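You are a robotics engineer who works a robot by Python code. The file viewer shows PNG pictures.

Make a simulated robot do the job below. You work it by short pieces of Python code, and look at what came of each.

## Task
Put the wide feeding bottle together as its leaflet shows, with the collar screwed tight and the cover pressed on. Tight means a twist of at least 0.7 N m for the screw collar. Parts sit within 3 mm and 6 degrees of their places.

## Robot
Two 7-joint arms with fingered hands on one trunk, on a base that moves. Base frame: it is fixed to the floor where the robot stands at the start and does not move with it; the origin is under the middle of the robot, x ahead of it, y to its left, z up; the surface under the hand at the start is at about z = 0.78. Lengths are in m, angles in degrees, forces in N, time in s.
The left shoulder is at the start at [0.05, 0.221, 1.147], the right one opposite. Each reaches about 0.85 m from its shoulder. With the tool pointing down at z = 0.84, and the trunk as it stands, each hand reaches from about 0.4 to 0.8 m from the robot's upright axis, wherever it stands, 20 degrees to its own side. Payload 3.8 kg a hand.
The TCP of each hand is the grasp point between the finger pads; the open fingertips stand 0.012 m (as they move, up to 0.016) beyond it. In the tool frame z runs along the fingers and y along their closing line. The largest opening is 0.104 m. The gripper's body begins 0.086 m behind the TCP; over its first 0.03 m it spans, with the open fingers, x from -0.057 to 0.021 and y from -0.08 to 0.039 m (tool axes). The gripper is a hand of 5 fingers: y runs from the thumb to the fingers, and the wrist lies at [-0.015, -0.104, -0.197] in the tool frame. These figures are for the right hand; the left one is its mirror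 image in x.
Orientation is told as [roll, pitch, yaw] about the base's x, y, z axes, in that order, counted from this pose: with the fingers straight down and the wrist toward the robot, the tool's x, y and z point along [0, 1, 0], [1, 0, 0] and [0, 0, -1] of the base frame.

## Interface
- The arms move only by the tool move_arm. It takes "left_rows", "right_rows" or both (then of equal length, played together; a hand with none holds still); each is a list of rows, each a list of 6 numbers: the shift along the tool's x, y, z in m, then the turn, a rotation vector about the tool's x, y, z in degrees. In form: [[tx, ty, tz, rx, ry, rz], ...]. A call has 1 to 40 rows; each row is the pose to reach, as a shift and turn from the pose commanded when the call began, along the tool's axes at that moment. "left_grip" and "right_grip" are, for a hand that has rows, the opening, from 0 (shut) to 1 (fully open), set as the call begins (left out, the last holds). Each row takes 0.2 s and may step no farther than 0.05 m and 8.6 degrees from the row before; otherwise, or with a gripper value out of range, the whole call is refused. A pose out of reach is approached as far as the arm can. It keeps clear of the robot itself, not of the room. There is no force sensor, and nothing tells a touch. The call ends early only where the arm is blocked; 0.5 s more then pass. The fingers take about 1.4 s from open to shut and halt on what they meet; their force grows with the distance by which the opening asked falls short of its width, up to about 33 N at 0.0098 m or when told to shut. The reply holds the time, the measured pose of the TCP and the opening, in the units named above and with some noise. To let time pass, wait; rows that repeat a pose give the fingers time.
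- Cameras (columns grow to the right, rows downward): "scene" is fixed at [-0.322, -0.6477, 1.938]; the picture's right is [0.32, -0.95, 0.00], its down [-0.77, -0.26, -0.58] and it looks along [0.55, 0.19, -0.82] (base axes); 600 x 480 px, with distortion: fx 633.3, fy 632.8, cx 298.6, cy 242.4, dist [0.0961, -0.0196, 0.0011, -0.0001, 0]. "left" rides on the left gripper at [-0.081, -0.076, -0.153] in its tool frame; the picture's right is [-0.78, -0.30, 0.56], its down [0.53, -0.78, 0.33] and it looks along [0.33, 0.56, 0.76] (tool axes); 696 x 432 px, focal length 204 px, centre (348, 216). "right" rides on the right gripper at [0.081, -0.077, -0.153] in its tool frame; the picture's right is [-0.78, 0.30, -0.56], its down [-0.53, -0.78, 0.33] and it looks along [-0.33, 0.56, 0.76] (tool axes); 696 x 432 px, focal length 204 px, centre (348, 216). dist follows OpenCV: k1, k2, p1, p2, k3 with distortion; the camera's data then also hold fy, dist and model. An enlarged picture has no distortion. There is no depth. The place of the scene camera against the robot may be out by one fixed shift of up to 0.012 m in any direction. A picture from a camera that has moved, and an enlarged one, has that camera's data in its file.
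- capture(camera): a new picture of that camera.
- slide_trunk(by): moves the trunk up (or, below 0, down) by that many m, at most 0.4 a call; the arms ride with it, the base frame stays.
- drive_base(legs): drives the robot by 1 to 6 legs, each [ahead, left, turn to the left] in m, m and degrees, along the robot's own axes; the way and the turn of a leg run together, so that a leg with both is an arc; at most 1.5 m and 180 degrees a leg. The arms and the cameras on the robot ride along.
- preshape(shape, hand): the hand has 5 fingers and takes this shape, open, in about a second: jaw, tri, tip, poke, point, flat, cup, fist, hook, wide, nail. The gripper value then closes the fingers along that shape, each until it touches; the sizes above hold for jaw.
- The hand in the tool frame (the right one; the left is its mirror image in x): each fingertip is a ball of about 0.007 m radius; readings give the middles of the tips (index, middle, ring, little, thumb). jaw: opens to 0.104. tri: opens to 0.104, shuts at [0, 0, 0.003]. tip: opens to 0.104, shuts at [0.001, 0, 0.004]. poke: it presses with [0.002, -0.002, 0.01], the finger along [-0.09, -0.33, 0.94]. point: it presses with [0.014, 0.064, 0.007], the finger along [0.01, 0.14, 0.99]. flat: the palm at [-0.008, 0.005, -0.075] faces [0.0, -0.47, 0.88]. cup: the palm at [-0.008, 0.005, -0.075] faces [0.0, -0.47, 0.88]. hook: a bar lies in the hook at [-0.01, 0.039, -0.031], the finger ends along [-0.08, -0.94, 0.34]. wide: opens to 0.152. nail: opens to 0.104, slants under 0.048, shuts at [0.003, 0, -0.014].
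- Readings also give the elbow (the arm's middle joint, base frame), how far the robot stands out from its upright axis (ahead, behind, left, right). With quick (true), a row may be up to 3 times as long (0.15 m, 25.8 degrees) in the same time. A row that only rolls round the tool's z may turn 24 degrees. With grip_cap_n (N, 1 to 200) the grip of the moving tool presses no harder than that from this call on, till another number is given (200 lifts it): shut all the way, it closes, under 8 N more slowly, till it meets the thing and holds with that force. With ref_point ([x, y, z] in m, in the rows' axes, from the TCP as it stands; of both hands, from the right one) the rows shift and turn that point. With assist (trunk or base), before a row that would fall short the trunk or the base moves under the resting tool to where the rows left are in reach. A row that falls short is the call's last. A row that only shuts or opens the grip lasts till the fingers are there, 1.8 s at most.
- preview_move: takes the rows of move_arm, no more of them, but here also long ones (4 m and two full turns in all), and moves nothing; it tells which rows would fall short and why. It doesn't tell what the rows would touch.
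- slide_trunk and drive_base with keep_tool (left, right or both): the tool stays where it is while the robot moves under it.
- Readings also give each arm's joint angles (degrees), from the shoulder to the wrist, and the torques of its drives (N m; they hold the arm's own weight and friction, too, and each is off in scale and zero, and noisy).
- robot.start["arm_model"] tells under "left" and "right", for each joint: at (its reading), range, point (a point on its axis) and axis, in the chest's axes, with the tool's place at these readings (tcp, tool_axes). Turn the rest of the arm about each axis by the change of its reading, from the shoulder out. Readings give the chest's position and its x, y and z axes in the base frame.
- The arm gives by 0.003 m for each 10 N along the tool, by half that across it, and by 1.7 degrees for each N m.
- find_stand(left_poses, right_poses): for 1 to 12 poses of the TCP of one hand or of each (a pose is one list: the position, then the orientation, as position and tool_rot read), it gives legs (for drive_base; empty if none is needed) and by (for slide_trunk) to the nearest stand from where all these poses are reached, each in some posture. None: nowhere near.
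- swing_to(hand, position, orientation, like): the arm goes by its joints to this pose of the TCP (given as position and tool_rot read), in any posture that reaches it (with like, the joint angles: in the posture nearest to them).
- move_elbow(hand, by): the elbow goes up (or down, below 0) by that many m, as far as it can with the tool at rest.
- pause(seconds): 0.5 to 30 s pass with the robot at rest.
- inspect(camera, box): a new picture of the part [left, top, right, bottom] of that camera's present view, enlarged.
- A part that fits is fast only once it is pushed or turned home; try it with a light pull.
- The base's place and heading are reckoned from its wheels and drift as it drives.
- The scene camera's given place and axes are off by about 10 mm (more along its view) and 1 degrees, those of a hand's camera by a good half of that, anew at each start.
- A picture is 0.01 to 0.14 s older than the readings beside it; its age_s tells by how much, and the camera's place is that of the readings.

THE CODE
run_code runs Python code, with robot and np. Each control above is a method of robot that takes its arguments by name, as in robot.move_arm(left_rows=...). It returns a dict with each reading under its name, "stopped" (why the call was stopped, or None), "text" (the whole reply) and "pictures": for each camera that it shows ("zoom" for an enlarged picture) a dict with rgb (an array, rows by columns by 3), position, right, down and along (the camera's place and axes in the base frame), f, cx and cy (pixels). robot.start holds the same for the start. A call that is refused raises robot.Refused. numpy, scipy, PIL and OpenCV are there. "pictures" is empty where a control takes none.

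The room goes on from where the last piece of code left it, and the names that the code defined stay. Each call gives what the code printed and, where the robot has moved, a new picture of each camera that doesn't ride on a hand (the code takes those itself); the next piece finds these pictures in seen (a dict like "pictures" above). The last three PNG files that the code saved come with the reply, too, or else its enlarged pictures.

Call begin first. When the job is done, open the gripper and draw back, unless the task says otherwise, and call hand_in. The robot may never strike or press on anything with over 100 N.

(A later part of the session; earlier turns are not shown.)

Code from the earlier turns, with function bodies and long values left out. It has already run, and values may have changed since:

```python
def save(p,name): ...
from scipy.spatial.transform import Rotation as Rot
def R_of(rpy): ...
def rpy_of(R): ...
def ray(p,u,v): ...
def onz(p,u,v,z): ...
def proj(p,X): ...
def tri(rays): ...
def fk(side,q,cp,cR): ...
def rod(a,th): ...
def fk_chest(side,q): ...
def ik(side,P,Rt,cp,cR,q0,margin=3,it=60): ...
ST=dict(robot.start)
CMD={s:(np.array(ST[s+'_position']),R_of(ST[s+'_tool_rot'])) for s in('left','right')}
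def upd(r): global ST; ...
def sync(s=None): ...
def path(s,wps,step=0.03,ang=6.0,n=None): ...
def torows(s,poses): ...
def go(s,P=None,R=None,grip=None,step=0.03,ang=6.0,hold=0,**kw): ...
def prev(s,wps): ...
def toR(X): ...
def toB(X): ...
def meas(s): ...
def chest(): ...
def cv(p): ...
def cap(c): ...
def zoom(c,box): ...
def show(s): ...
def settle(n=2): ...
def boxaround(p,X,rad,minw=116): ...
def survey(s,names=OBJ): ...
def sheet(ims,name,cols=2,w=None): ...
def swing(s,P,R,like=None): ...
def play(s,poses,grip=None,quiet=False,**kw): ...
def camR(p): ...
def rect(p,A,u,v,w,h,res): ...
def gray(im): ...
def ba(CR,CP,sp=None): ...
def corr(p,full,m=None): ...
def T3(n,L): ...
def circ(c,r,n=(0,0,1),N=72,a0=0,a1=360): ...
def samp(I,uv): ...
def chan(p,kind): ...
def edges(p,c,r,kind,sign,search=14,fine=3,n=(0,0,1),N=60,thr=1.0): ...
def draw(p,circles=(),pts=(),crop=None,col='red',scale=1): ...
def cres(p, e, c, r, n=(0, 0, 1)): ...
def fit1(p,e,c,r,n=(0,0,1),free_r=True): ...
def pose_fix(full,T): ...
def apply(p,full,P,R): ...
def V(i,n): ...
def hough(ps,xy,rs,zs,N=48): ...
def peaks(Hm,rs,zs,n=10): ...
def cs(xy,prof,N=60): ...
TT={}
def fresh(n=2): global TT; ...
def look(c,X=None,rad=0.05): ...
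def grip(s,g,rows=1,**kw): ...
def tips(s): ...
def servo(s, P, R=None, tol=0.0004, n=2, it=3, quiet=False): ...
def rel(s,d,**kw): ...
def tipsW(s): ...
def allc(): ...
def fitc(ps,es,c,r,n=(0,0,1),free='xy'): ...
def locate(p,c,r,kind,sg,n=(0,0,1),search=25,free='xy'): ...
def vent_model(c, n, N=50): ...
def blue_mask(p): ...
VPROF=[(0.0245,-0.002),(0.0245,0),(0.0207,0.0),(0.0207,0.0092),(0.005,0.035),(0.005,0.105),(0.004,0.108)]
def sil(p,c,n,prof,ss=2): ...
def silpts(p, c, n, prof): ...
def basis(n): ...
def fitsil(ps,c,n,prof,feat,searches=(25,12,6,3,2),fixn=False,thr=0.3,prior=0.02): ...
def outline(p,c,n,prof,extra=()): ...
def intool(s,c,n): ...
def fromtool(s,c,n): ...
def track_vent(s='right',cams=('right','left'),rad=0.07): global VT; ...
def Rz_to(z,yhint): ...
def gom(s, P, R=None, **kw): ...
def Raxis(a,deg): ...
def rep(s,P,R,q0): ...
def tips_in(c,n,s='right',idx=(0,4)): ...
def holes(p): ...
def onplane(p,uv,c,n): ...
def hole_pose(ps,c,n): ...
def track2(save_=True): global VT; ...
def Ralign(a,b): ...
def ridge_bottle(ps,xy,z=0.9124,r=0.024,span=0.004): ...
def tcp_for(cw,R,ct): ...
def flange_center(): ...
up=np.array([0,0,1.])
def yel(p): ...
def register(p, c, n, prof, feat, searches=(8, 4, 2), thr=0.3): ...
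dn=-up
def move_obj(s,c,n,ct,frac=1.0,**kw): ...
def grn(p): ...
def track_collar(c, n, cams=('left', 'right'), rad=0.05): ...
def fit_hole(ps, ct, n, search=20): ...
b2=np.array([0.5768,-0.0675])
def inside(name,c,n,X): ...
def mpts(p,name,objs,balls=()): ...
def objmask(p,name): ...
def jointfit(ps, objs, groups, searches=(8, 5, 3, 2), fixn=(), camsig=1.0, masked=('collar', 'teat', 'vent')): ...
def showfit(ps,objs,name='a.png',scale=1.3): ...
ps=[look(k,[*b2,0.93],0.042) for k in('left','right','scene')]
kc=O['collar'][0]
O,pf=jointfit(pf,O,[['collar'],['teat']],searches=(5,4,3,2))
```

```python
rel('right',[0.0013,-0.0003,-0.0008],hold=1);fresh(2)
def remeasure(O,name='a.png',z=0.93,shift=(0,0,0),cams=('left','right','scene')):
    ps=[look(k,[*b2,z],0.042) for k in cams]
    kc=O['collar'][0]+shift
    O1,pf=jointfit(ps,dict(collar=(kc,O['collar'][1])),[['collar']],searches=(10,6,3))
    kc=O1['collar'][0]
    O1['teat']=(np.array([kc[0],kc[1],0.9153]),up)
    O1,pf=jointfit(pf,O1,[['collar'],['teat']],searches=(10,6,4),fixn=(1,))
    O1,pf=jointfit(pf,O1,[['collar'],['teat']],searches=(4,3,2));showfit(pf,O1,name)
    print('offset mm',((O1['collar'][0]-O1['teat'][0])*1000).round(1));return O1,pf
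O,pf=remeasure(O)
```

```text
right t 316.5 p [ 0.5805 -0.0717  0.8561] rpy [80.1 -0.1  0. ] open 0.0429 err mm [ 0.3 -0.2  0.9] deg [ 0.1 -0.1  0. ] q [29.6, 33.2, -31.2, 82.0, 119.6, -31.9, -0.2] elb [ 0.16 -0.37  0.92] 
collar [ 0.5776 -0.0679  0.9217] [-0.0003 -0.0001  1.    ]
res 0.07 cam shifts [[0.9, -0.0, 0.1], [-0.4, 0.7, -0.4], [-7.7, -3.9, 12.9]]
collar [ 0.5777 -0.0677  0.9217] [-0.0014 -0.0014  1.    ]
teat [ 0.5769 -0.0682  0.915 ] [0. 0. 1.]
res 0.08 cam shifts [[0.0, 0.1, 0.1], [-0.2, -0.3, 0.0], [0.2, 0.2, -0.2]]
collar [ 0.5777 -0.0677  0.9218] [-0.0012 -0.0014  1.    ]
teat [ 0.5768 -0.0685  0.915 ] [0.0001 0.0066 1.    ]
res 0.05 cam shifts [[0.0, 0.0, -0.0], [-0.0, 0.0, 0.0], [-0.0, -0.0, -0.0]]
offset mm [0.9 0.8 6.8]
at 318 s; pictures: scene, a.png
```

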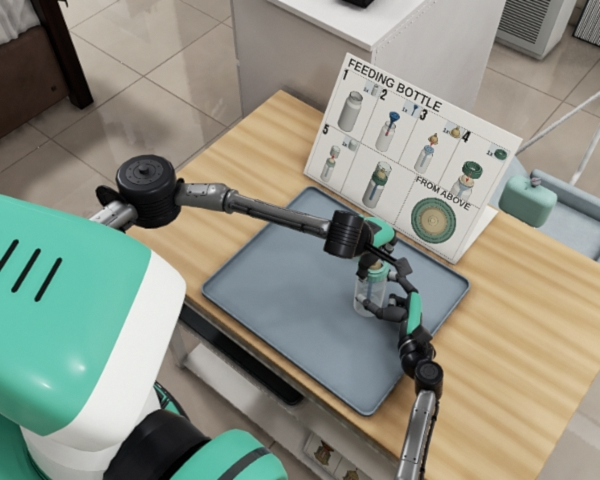

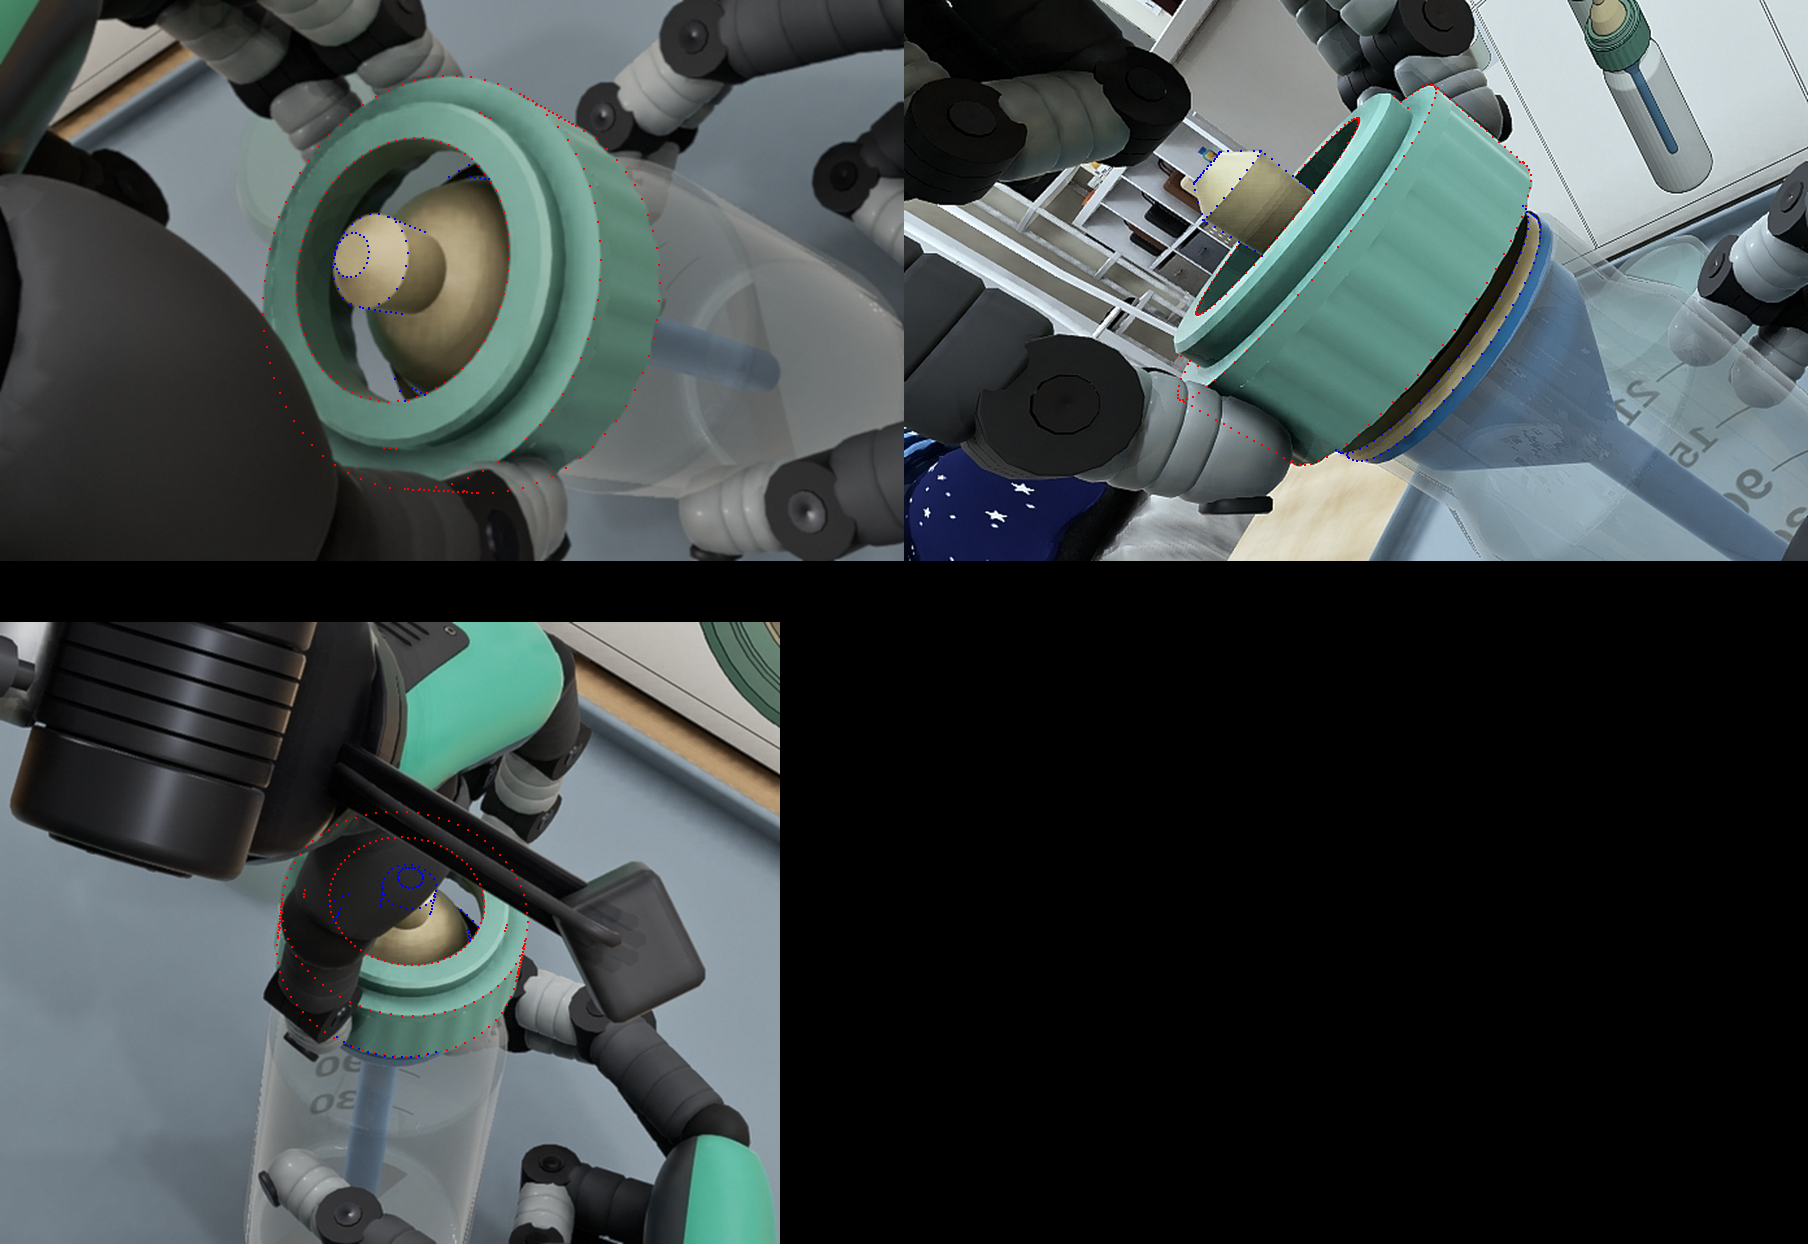

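```python
rel('left',[-0.0005,-0.0009,-0.002],quiet=True)
rel('left',[0,0,-0.009],step=0.002);fresh(2)
O,pf=remeasure(O,z=0.925,shift=[-0.0005,-0.0009,-0.011])
print((tips('left')*1000).round(1).tolist(),ST['left_joint torques'])
```

```text
left t 319.3 p [ 0.577  -0.0665  0.9247] rpy [1.2 0.3 4.6] open 0.0505 err mm [ 0.2 -0.2 -0.2] deg [ 0.1 -0.  -0.4] q [93.6, 8.6, -87.8, 80.2, 49.2, -83.2, 77.7] elb [0.34 0.24 1.12] 
collar [ 0.5772 -0.0679  0.9116] [-0.0018 -0.0069  1.    ]
res 0.08 cam shifts [[1.2, -0.2, -0.1], [-0.5, 1.5, -0.1], [-8.2, -3.3, 14.0]]
collar [ 0.5773 -0.0679  0.9114] [-0.0016 -0.0065  1.    ]
teat [ 0.5766 -0.0678  0.915 ] [0. 0. 1.]
res 0.08 cam shifts [[0.2, 0.1, -0.3], [0.1, 0.1, -0.2], [-0.3, -0.2, 0.5]]
collar [ 0.5773 -0.0679  0.9113] [-0.0017 -0.0069  1.    ]
teat [ 0.5767 -0.0681  0.9149] [0.0001 0.0095 1.    ]
res 0.05 cam shifts [[0.1, 0.0, -0.1], [0.1, 0.0, -0.1], [-0.1, -0.1, 0.2]]
offset mm [ 0.6  0.3 -3.6]
[[-9.4, 32.0, 3.8], [8.6, 31.8, 4.0], [25.0, -4.0, -64.4], [37.2, -5.9, -70.4], [-0.4, -35.7, 4.0]] [17.05, -0.42, 7.38, 0.89, -0.75, 0.21, -0.07]
at 320 s; pictures: scene, a.png
```

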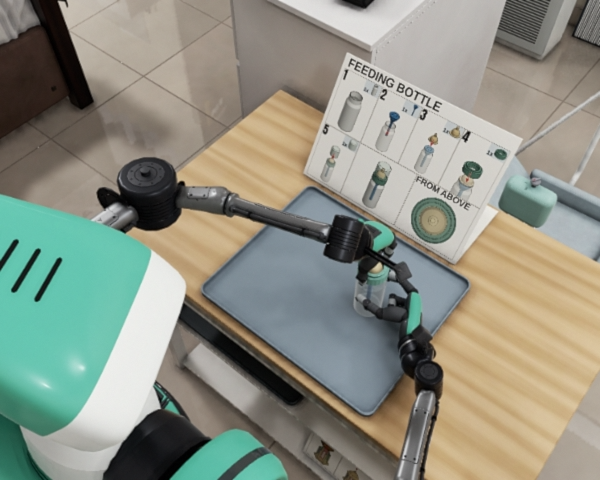

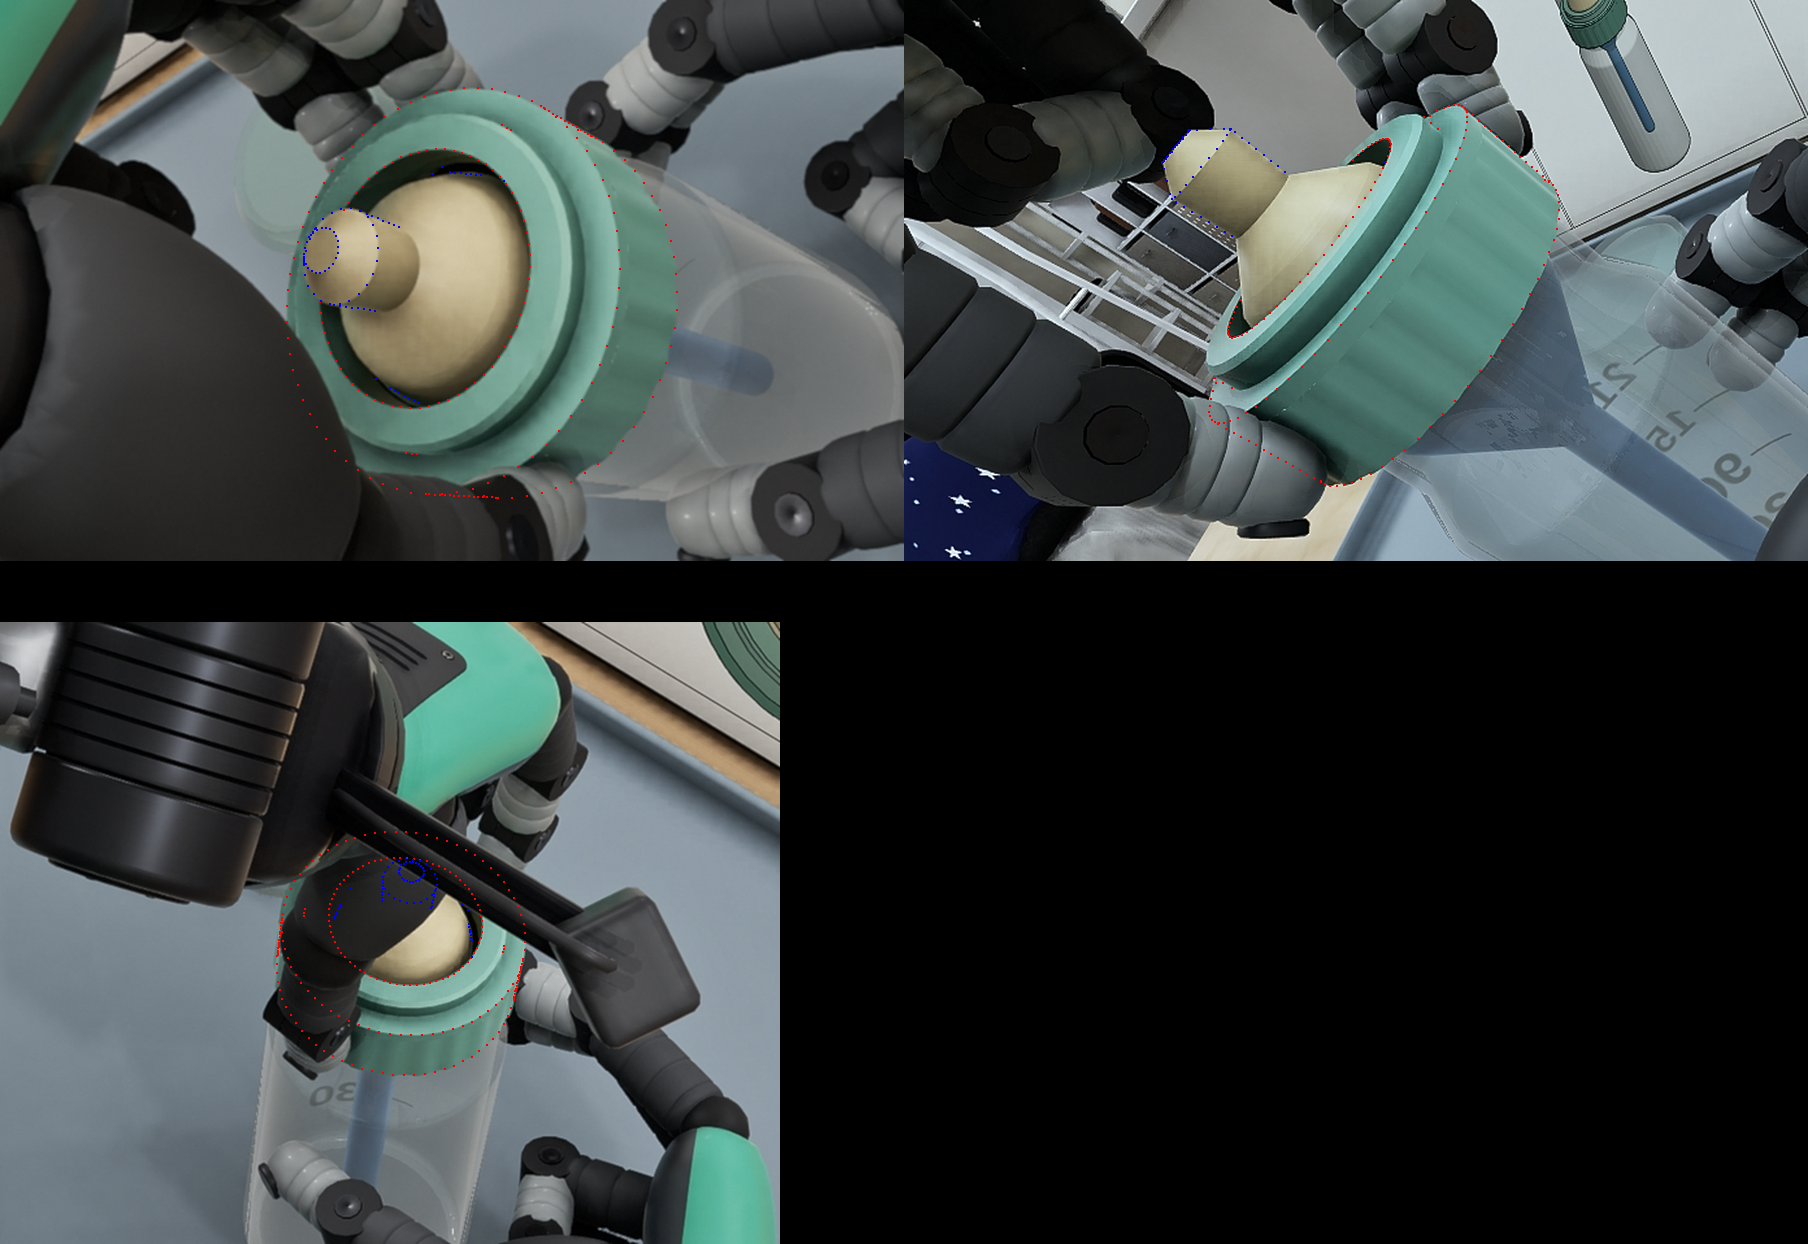

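```python
def remeasure(O,name='a.png',z=0.925,shift=(0,0,0),cams=('left','right'),quiet=True):
    import io,contextlib
    ps=[look(k,[*b2,z],0.042) for k in cams]
    with contextlib.redirect_stdout(io.StringIO()):
        kc=O['collar'][0]+shift
        O1,pf=jointfit(ps,dict(collar=(kc,O['collar'][1])),[['collar']],searches=(14,10,6,3))
        kc=O1['collar'][0]
        O1['teat']=(np.array([kc[0],kc[1],O['teat'][0][2]]),up)
        O1,pf=jointfit(pf,O1,[['collar'],['teat']],searches=(10,6,4,3,2),fixn=(1,))
    showfit(pf,O1,name)
    print('collar',O1['collar'][0],O1['collar'][1].round(3),'teat',O1['teat'][0],'offset mm',((O1['collar'][0]-O1['teat'][0])*1000).round(1),'in tool',(intool('left',*O1['collar'])[0]*1000).round(1));return O1,pf
for i in range(3):
    rel('left',[0,0,-0.003],step=0.0015);fresh(2)
    prevdz=O['collar'][0][2]-O['teat'][0][2]
    O,pf=remeasure(O,shift=[0,0,-0.002]);print(ST['left_joint torques'])
    if prevdz-(O['collar'][0][2]-O['teat'][0][2])<0.0012: break
```

```text
left t 321.5 p [ 0.5767 -0.0683  0.9215] rpy [1.1 0.3 4.6] open 0.0505 err mm [-0.1 -2.  -0.4] deg [ 0.  -0.  -0.4] q [93.3, 8.5, -88.0, 79.9, 48.9, -82.9, 77.8] elb [0.34 0.23 1.12] 
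collar [ 0.5776 -0.0695  0.9083] [-0.003 -0.021  1.   ] teat [ 0.5769 -0.0701  0.9153] offset mm [ 0.7  0.7 -7. ] in tool [-1.5  0.6 13.2]
[16.39, -1.04, 7.16, 1.48, -0.47, 0.35, -0.07]
left t 323.3 p [ 0.5769 -0.0672  0.9208] rpy [1.2 0.2 4.7] open 0.0509 err mm [ 0.2 -1.   1.9] deg [ 0.1 -0.1 -0.3] q [93.2, 8.5, -88.0, 80.0, 48.7, -82.9, 77.9] elb [0.34 0.23 1.12] 
collar [ 0.577  -0.0698  0.9079] [-0.009 -0.014  1.   ] teat [ 0.5758 -0.0709  0.9158] offset mm [ 1.2  1.  -7.9] in tool [-2.8 -0.  12.9]
[15.29, -1.6, 7.05, 2.04, -0.15, 0.32, -0.05]
at 324 s; pictures: scene, a.png
```

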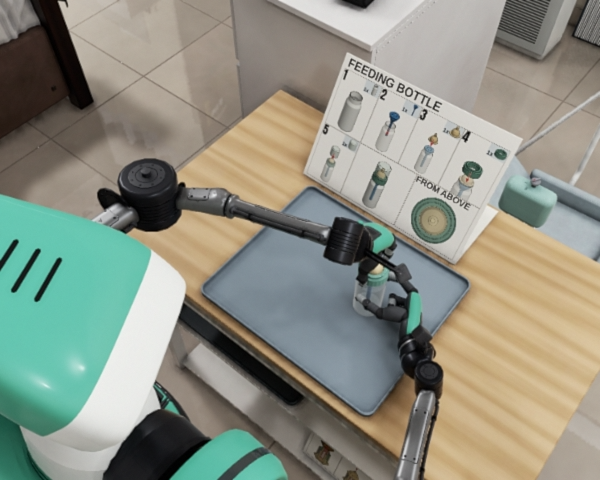

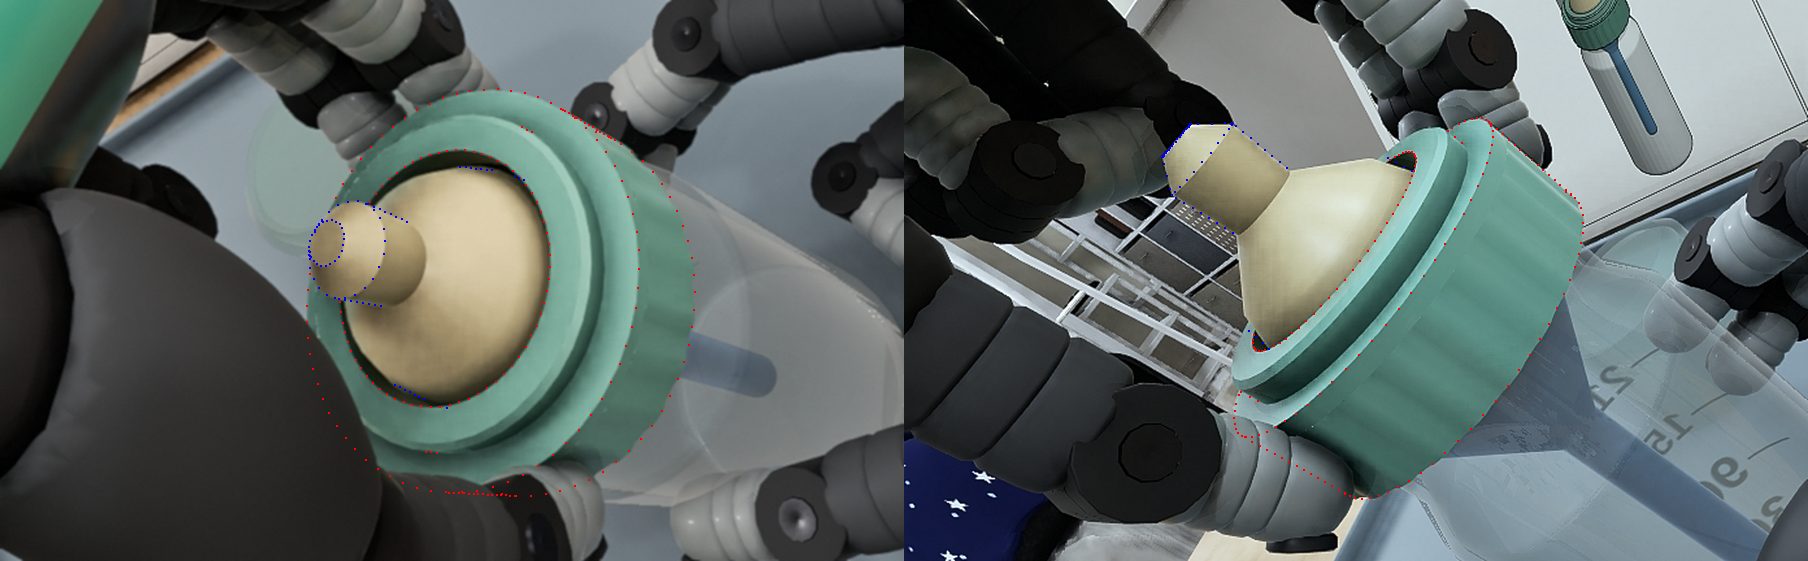

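```python
KA=np.array([-0.0021,-0.0008,0.004])   # collar axis in the left tool frame
def turn(deg,dz=0.0,step=5.0,grip_=None,quiet=False,**kw):
    P,R=CMD['left'];c=P+R@KA;k=max(1,int(np.ceil(abs(deg)/step)));ps=[]
    for i in range(1,k+1):
        D=Raxis(up,deg*i/k);ps.append((c+D@(P-c)+[0,0,dz*i/k],D@R))
    return play('left',ps,grip_,quiet,**kw)
def status():
    print('L tq',ST['left_joint torques'],'R tq',ST['right_joint torques']);print('L tips',(tips('left')[[0,1,4]]*1000).round(1).tolist(),'R tips',(tips('right')[[0,1,4]]*1000).round(1).tolist())
    for s in('left','right'):
        print(s,'err mm',((TT[s][0]-CMD[s][0])*1000).round(1),'deg',np.degrees(Rot.from_matrix(TT[s][1]@CMD[s][1].T).as_rotvec()).round(2))
grip('left',0.0,grip_cap_n=18)
turn(-40,-0.0004);fresh(2);status();O,pf=remeasure(O)
save(look('right',[*b2,0.88],0.07),'b.png')
```

```text
left t 327.1 p [ 0.5778 -0.0683  0.9198] rpy [  0.9   0.3 -35.1] open 0.0495 err mm [-0.2 -1.1  1.3] deg [-0.2  0.1 -0.1] q [91.2, 18.0, -85.3, 83.0, 62.5, -60.6, 34.3] elb [0.33 0.29 1.11] 
L tq [14.89, -1.91, 5.9, 1.94, 0.12, 0.55, -0.04] R tq [13.67, 2.5, 6.99, 7.1, 0.79, 0.67, -0.25]
L tips [[-7.7, 33.6, 4.1], [8.3, 32.1, 3.9], [0.3, -34.3, 2.4]] R tips [[10.5, 30.7, 4.6], [-8.1, 30.7, 3.9], [1.5, -35.7, 2.9]]
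left err mm [-0.2 -1.3  1.3] deg [-0.18  0.06 -0.1 ]
right err mm [0.6 0.2 1.1] deg [ 0.1 -0.3 -0.1]
collar [ 0.5776 -0.0694  0.9071] [-0.008 -0.013  1.   ] teat [ 0.5764 -0.0702  0.9153] offset mm [ 1.3  0.8 -8.2] in tool [-1.1  0.5 12.7]
at 328 s; pictures: scene, a.png, b.png
```

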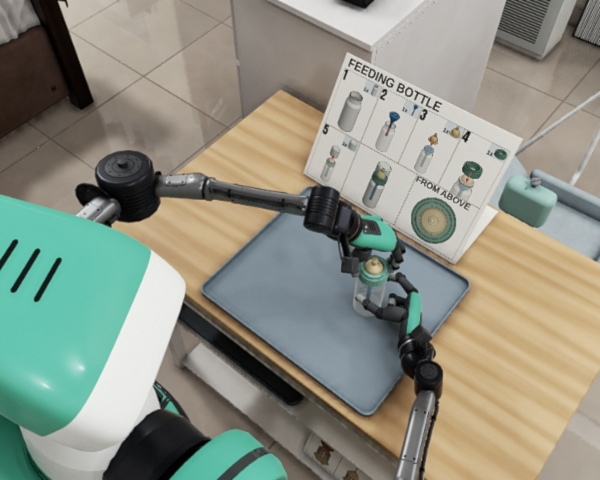

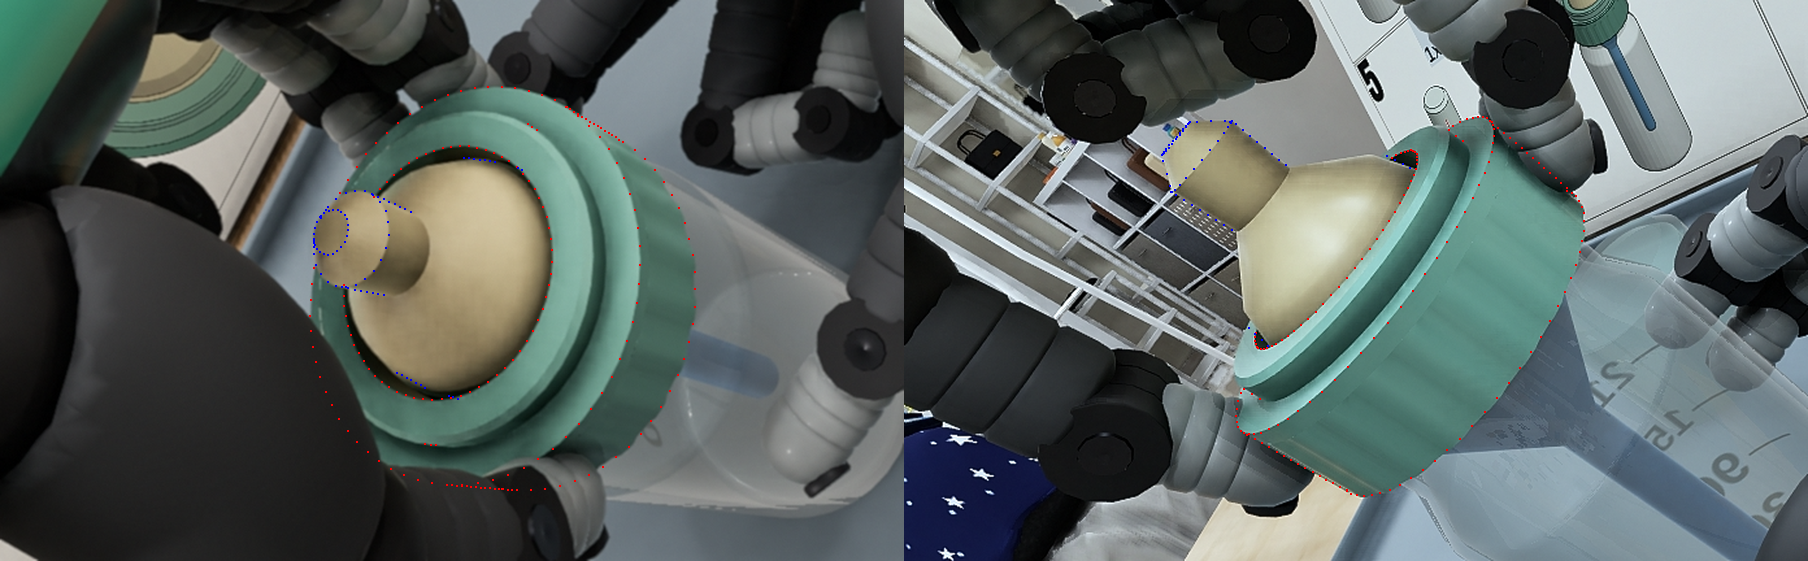

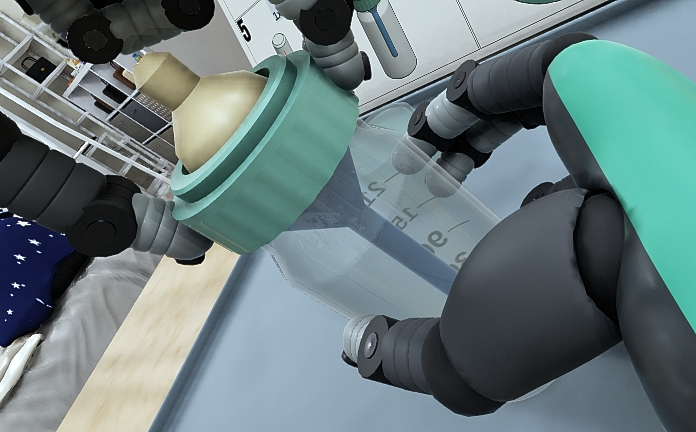

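```python
turn(-55,-0.0005);fresh(2);status();O,pf=remeasure(O)
save(look('right',[*b2,0.88],0.07),'b.png')
```

```text
left t 330.6 p [ 0.5771 -0.0695  0.9193] rpy [  1.3   0.3 -90.1] open 0.049 err mm [-1.  -0.3  1.3] deg [-0.  -0.2 -0.1] q [86.8, 9.8, -73.8, 57.3, 98.7, -69.2, -49.0] elb [0.34 0.24 1.1 ] 
L tq [17.81, -3.0, 5.75, 3.52, 0.96, 0.25, 0.11] R tq [13.69, 2.3, 7.35, 6.76, 0.77, 0.78, -0.24]
L tips [[-8.7, 32.2, 4.3], [8.9, 31.1, 3.4], [0.0, -34.1, 3.3]] R tips [[10.5, 30.7, 4.6], [-8.1, 30.7, 3.9], [1.5, -35.7, 2.9]]
left err mm [-1.2 -0.4  1.2] deg [-0.05 -0.22 -0.1 ]
right err mm [0.5 0.1 1.3] deg [-0.  -0.3 -0.1]
collar [ 0.577  -0.0692  0.907 ] [-0.015 -0.005  1.   ] teat [ 0.5754 -0.0697  0.9158] offset mm [ 1.5  0.4 -8.7] in tool [-0.3 -0.3 12.2]
at 332 s; pictures: scene, a.png, b.png
```

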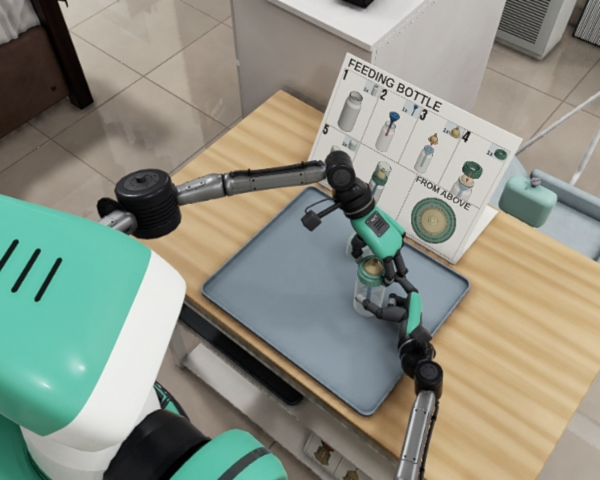

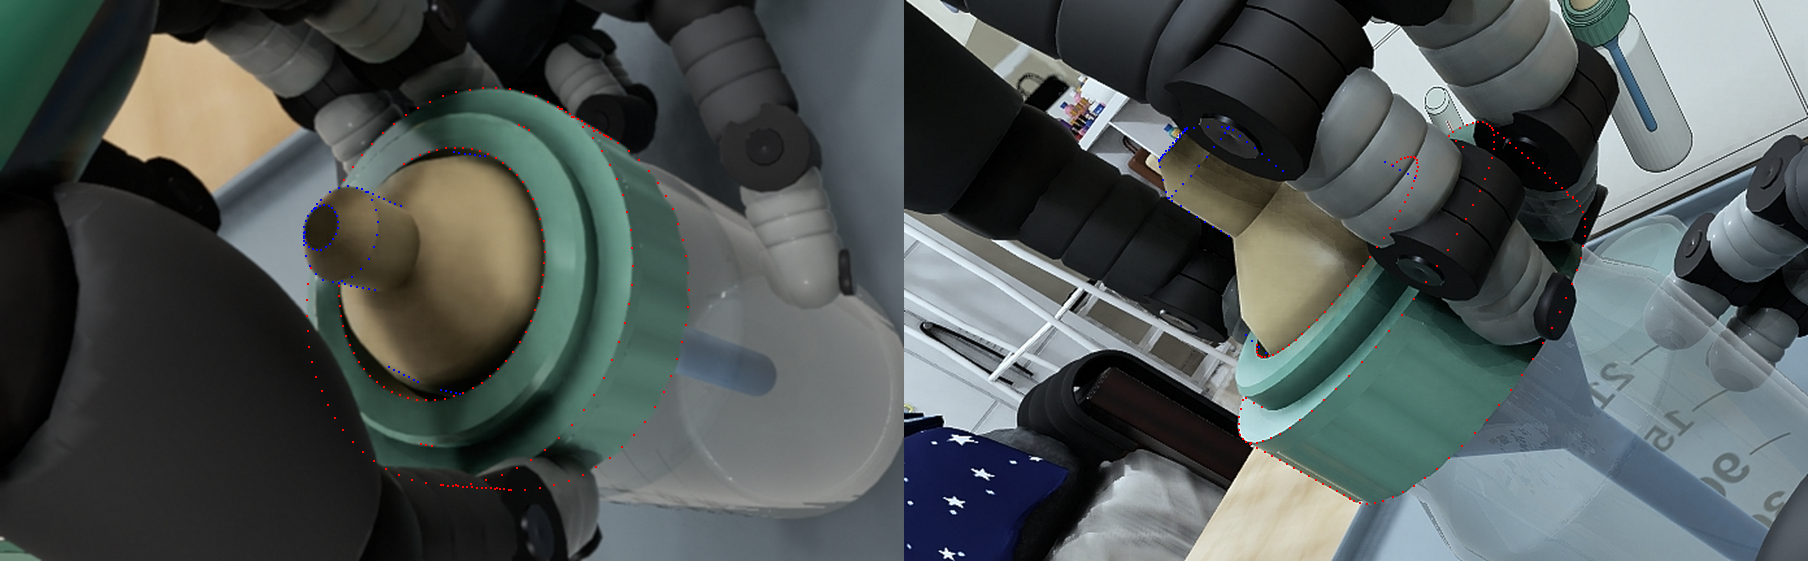

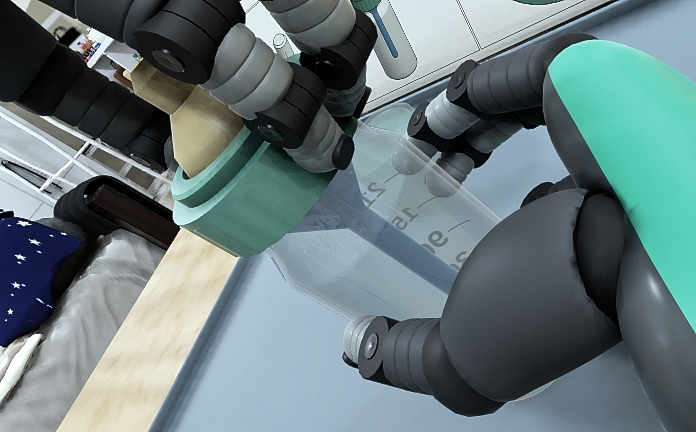

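```python
KA=np.array([-0.0005,-0.0007,0.004]);AX=np.array([0.5774,-0.0685]);TOTAL=95
def regrip(yaw,z,capn=18):
    grip('left',0.72)
    P,R=CMD['left'];y0=rpy_of(R)[2];k=int(np.ceil(abs(yaw-y0)/7));ps=[]
    for i in range(0,k+1):
        Rn=R_of([0,0,y0+(yaw-y0)*i/k]);Pn=np.array([*AX,0])-Rn@KA;Pn[2]=z;ps.append((Pn,Rn))
    play('left',ps,quiet=True)
    grip('left',0.63);grip('left',0.0,grip_cap_n=7);grip('left',0.0,grip_cap_n=capn)
regrip(5,0.9197);fresh(1);status()
turn(-48,-0.0005);fresh(2);status();O,pf=remeasure(O);TOTAL+=48
```

```text
L tq [17.7, -1.24, 7.69, 0.72, -0.82, 0.35, -0.01] R tq [12.42, 2.33, 6.41, 6.76, 0.61, 0.36, -0.4]
L tips [[-9.9, 32.4, 4.2], [9.4, 32.8, 4.2], [-0.5, -34.2, 2.4]] R tips [[8.7, 30.6, 3.4], [-8.6, 30.0, 3.8], [1.2, -36.0, 3.0]]
left err mm [-0.2 -1.9 -2.1] deg [-0.13  0.29 -0.3 ]
right err mm [0.4 1.  0.8] deg [ 0.1 -0.1  0. ]
left t 342.2 p [ 0.5779 -0.0705  0.9183] rpy [ -0.2   0.4 -42.8] open 0.0503 err mm [-0.4 -1.9 -0.9] deg [0.1 0.4 0.2] q [92.1, 18.7, -86.1, 81.1, 70.3, -56.6, 23.3] elb [0.33 0.29 1.11] 
L tq [17.69, -1.48, 8.97, 1.66, -0.35, 1.4, 0.01] R tq [12.07, 2.19, 5.82, 6.81, 0.52, 0.11, -0.45]
L tips [[-9.9, 32.4, 4.2], [9.4, 32.8, 4.2], [-0.1, -34.0, 3.0]] R tips [[8.7, 30.6, 3.4], [-8.3, 30.0, 3.9], [1.2, -36.0, 3.0]]
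left err mm [-0.6 -2.  -1. ] deg [0.05 0.5  0.3 ]
right err mm [0.5 0.9 0.9] deg [-0.  -0.2 -0.1]
collar [ 0.5784 -0.0696  0.9059] [ 0.003 -0.003  1.   ] teat [ 0.5777 -0.0701  0.9152] offset mm [ 0.7  0.4 -9.4] in tool [ 1.3 -0.  12.3]
at 343 s; pictures: scene, a.png
```

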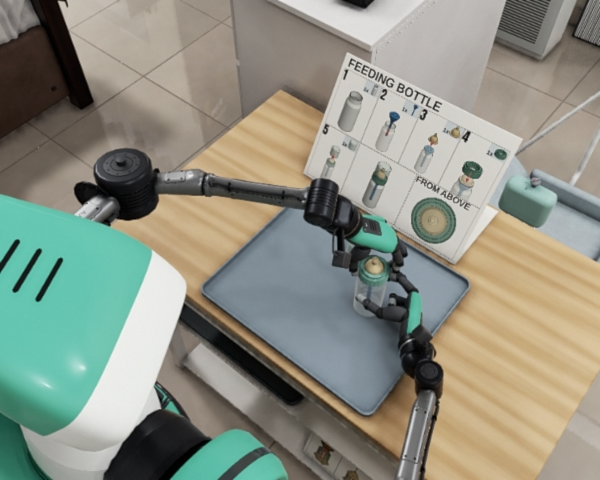

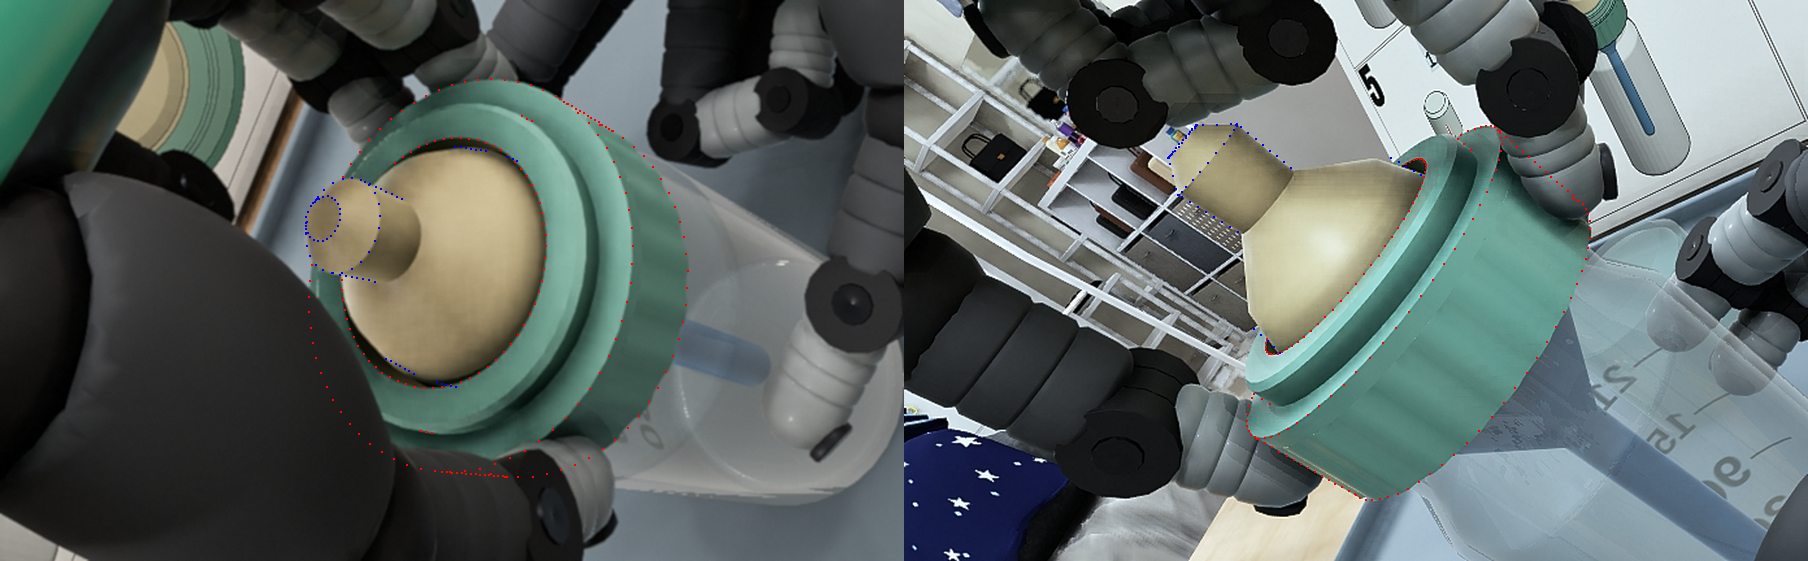

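```python
def twist_state():
    e=np.degrees(Rot.from_matrix(meas('left')[1]@CMD['left'][1].T).as_rotvec())[2];er=np.degrees(Rot.from_matrix(meas('right')[1]@CMD['right'][1].T).as_rotvec())[2]
    print('total',TOTAL,'yaw',round(rpy_of(CMD['left'][1])[2]),'L tq7',ST['left_joint torques'][6],'L yaw err',round(e,1),'R yaw err',round(er,1),'Ltq',ST['left_joint torques'],'tips',(tips('left')[[0,1,4]]*1000).round(0).tolist());return e
def stroke(to=-90,inc=16):
    global TOTAL
    while rpy_of(CMD['left'][1])[2]>to+1:
        d=min(inc,rpy_of(CMD['left'][1])[2]-to);turn(-d,-0.003*d/360,quiet=True);TOTAL+=round(d);e=twist_state()
        if e>0.75 or abs(ST['left_joint torques'][6])>0.32: return True
    return False
hit=stroke()
if not hit:
    regrip(5,0.9192);hit=stroke(-43)
fresh(2);status();O,pf=remeasure(O)
```

```text
total 159 yaw -59 L tq7 0.04 L yaw err -0.3 R yaw err -0.1 Ltq [18.62, -2.15, 9.17, 2.0, 0.25, 1.83, 0.04] tips [[-10.0, 32.0, 4.0], [9.0, 33.0, 4.0], [-0.0, -34.0, 3.0]]
total 175 yaw -75 L tq7 -0.02 L yaw err -0.3 R yaw err -0.1 Ltq [19.75, -1.73, 8.39, 3.01, 0.47, 1.39, -0.02] tips [[-9.0, 34.0, 4.0], [8.0, 32.0, 4.0], [-0.0, -34.0, 3.0]]
total 190 yaw -90 L tq7 -0.02 L yaw err -0.1 R yaw err -0.1 Ltq [19.78, -3.04, 7.53, 2.44, 0.9, 0.97, -0.02] tips [[-9.0, 34.0, 4.0], [8.0, 32.0, 4.0], [-0.0, -34.0, 3.0]]
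total 206 yaw -11 L tq7 -0.11 L yaw err -0.1 R yaw err 0.0 Ltq [17.74, -0.14, 8.47, 1.32, -0.55, 0.72, -0.11] tips [[-9.0, 32.0, 4.0], [8.0, 32.0, 4.0], [-1.0, -35.0, 3.0]]
total 222 yaw -27 L tq7 -0.05 L yaw err 0.1 R yaw err 0.0 Ltq [17.92, -1.46, 8.22, 0.97, -0.49, 0.91, -0.05] tips [[-9.0, 32.0, 4.0], [8.0, 32.0, 4.0], [-1.0, -35.0, 3.0]]
total 238 yaw -43 L tq7 0.0 L yaw err -0.1 R yaw err 0.0 Ltq [18.61, -0.3, 9.31, 1.34, -0.54, 1.36, 0.0] tips [[-9.0, 32.0, 4.0], [8.0, 32.0, 4.0], [-1.0, -35.0, 3.0]]
L tq [18.53, -0.59, 8.84, 1.5, -0.38, 1.22, -0.04] R tq [11.9, 2.8, 6.16, 6.24, 0.38, 0.18, -0.43]
L tips [[-8.7, 32.2, 3.5], [8.1, 32.0, 3.7], [0.4, -34.7, 3.4]] R tips [[8.7, 30.6, 3.4], [-8.0, 30.4, 3.5], [1.2, -36.0, 3.0]]
left err mm [ 0.9 -1.  -0.2] deg [-0.15  0.14  0.1 ]
right err mm [-0.5 -1.2  1.1] deg [ 0.1 -0.1  0. ]
collar [ 0.5782 -0.0693  0.9049] [-0.002  0.003  1.   ] teat [ 0.5771 -0.0694  0.9154] offset mm [  1.1   0.2 -10.5] in tool [-0.3 -0.9 13.7]
at 359 s; pictures: scene, a.png
```

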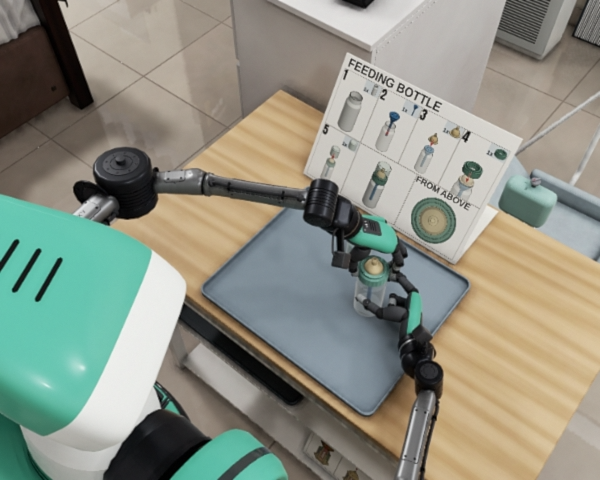

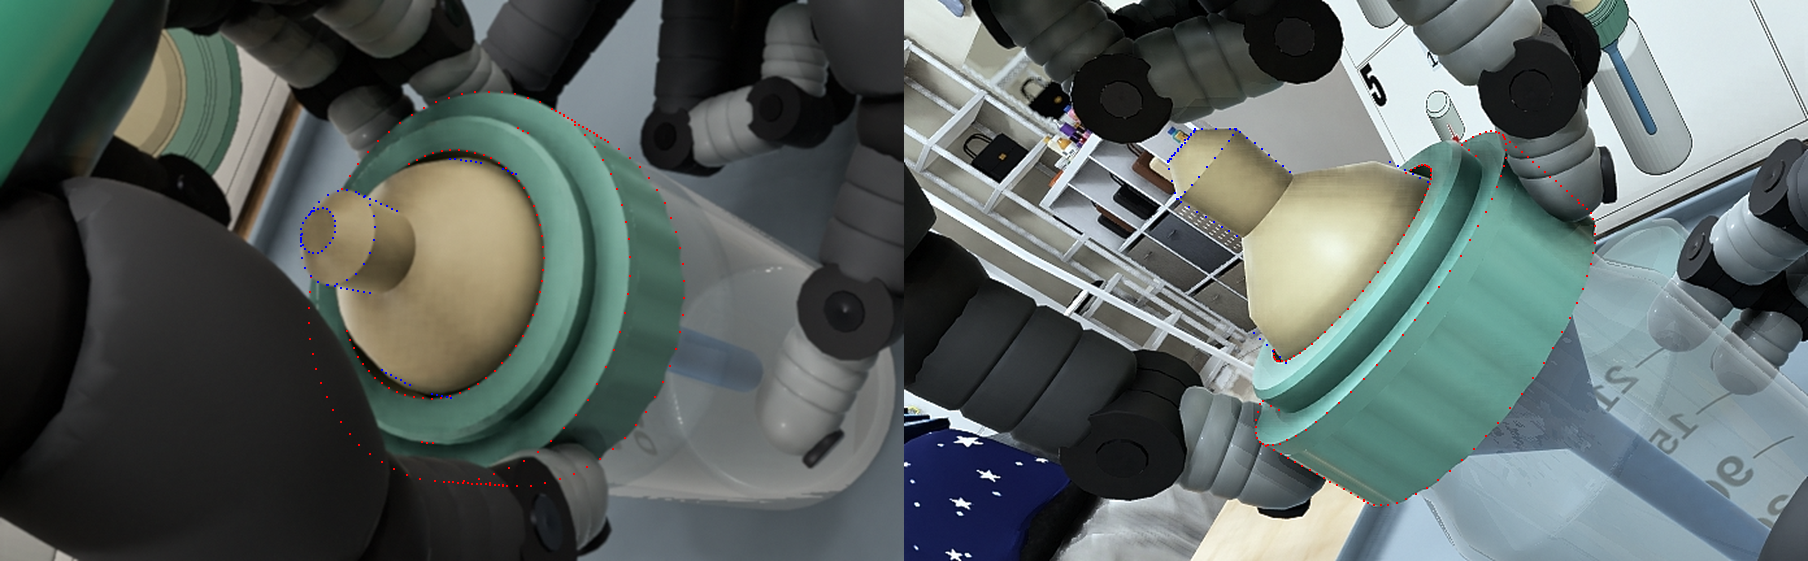

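```python
def stroke(to=-90,inc=16):
    global TOTAL
    while rpy_of(CMD['left'][1])[2]>to+1:
        d=min(inc,rpy_of(CMD['left'][1])[2]-to);turn(-d,-0.004*d/360,quiet=True);TOTAL+=round(d);e=twist_state()
        if e>0.75 or abs(ST['left_joint torques'][6])>0.3: return True
    return False
hit=stroke()
if not hit:
    regrip(5,0.9180);hit=stroke(-43)
fresh(2);status();O,pf=remeasure(O);save(look('right',[*b2,0.88],0.07),'b.png')
```

```text
total 254 yaw -59 L tq7 -0.16 L yaw err 0.0 R yaw err 0.0 Ltq [19.3, -1.0, 8.74, 1.54, 0.07, 1.03, -0.16] tips [[-9.0, 30.0, 4.0], [8.0, 32.0, 4.0], [0.0, -35.0, 3.0]]
total 270 yaw -75 L tq7 -0.03 L yaw err 0.1 R yaw err 0.0 Ltq [20.07, -2.26, 8.31, 2.9, 0.58, 1.23, -0.03] tips [[-9.0, 30.0, 4.0], [8.0, 32.0, 4.0], [0.0, -35.0, 3.0]]
total 285 yaw -90 L tq7 -0.05 L yaw err -0.4 R yaw err 0.0 Ltq [19.78, -2.63, 6.59, 2.98, 0.77, 0.7, -0.05] tips [[-9.0, 30.0, 4.0], [9.0, 31.0, 4.0], [0.0, -35.0, 3.0]]
total 301 yaw -11 L tq7 -0.09 L yaw err -0.1 R yaw err -0.1 Ltq [18.07, -0.58, 8.52, 1.2, -0.6, 0.67, -0.09] tips [[-8.0, 31.0, 4.0], [8.0, 31.0, 4.0], [-1.0, -34.0, 3.0]]
total 317 yaw -27 L tq7 -0.05 L yaw err -0.0 R yaw err -0.1 Ltq [18.24, -0.05, 9.07, 1.33, -0.58, 0.74, -0.05] tips [[-8.0, 31.0, 4.0], [8.0, 31.0, 4.0], [-0.0, -35.0, 2.0]]
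total 333 yaw -43 L tq7 -0.21 L yaw err -0.1 R yaw err -0.1 Ltq [17.8, 0.07, 8.64, 0.49, -0.25, 0.88, -0.21] tips [[-8.0, 31.0, 4.0], [8.0, 31.0, 4.0], [-0.0, -35.0, 2.0]]
L tq [18.34, 0.1, 8.73, 1.66, -0.31, 0.8, -0.06] R tq [11.66, 3.54, 6.18, 5.26, 0.22, 0.56, -0.42]
L tips [[-8.3, 31.0, 4.2], [8.5, 31.4, 3.5], [-0.1, -35.0, 2.5]] R tips [[8.7, 30.6, 3.4], [-8.8, 31.7, 3.9], [0.0, -36.5, 2.6]]
left err mm [ 0.  -1.5  0. ] deg [-0.49 -0.09 -0.  ]
right err mm [ 0.1  0.5 -0.6] deg [ 0.1 -0.1 -0.1]
collar [ 0.5776 -0.0688  0.9034] [0.001 0.011 1.   ] teat [ 0.5767 -0.0685  0.9149] offset mm [  0.9  -0.2 -11.5] in tool [ 0.6 -1.5 14.1]
at 376 s; pictures: scene, a.png, b.png
```

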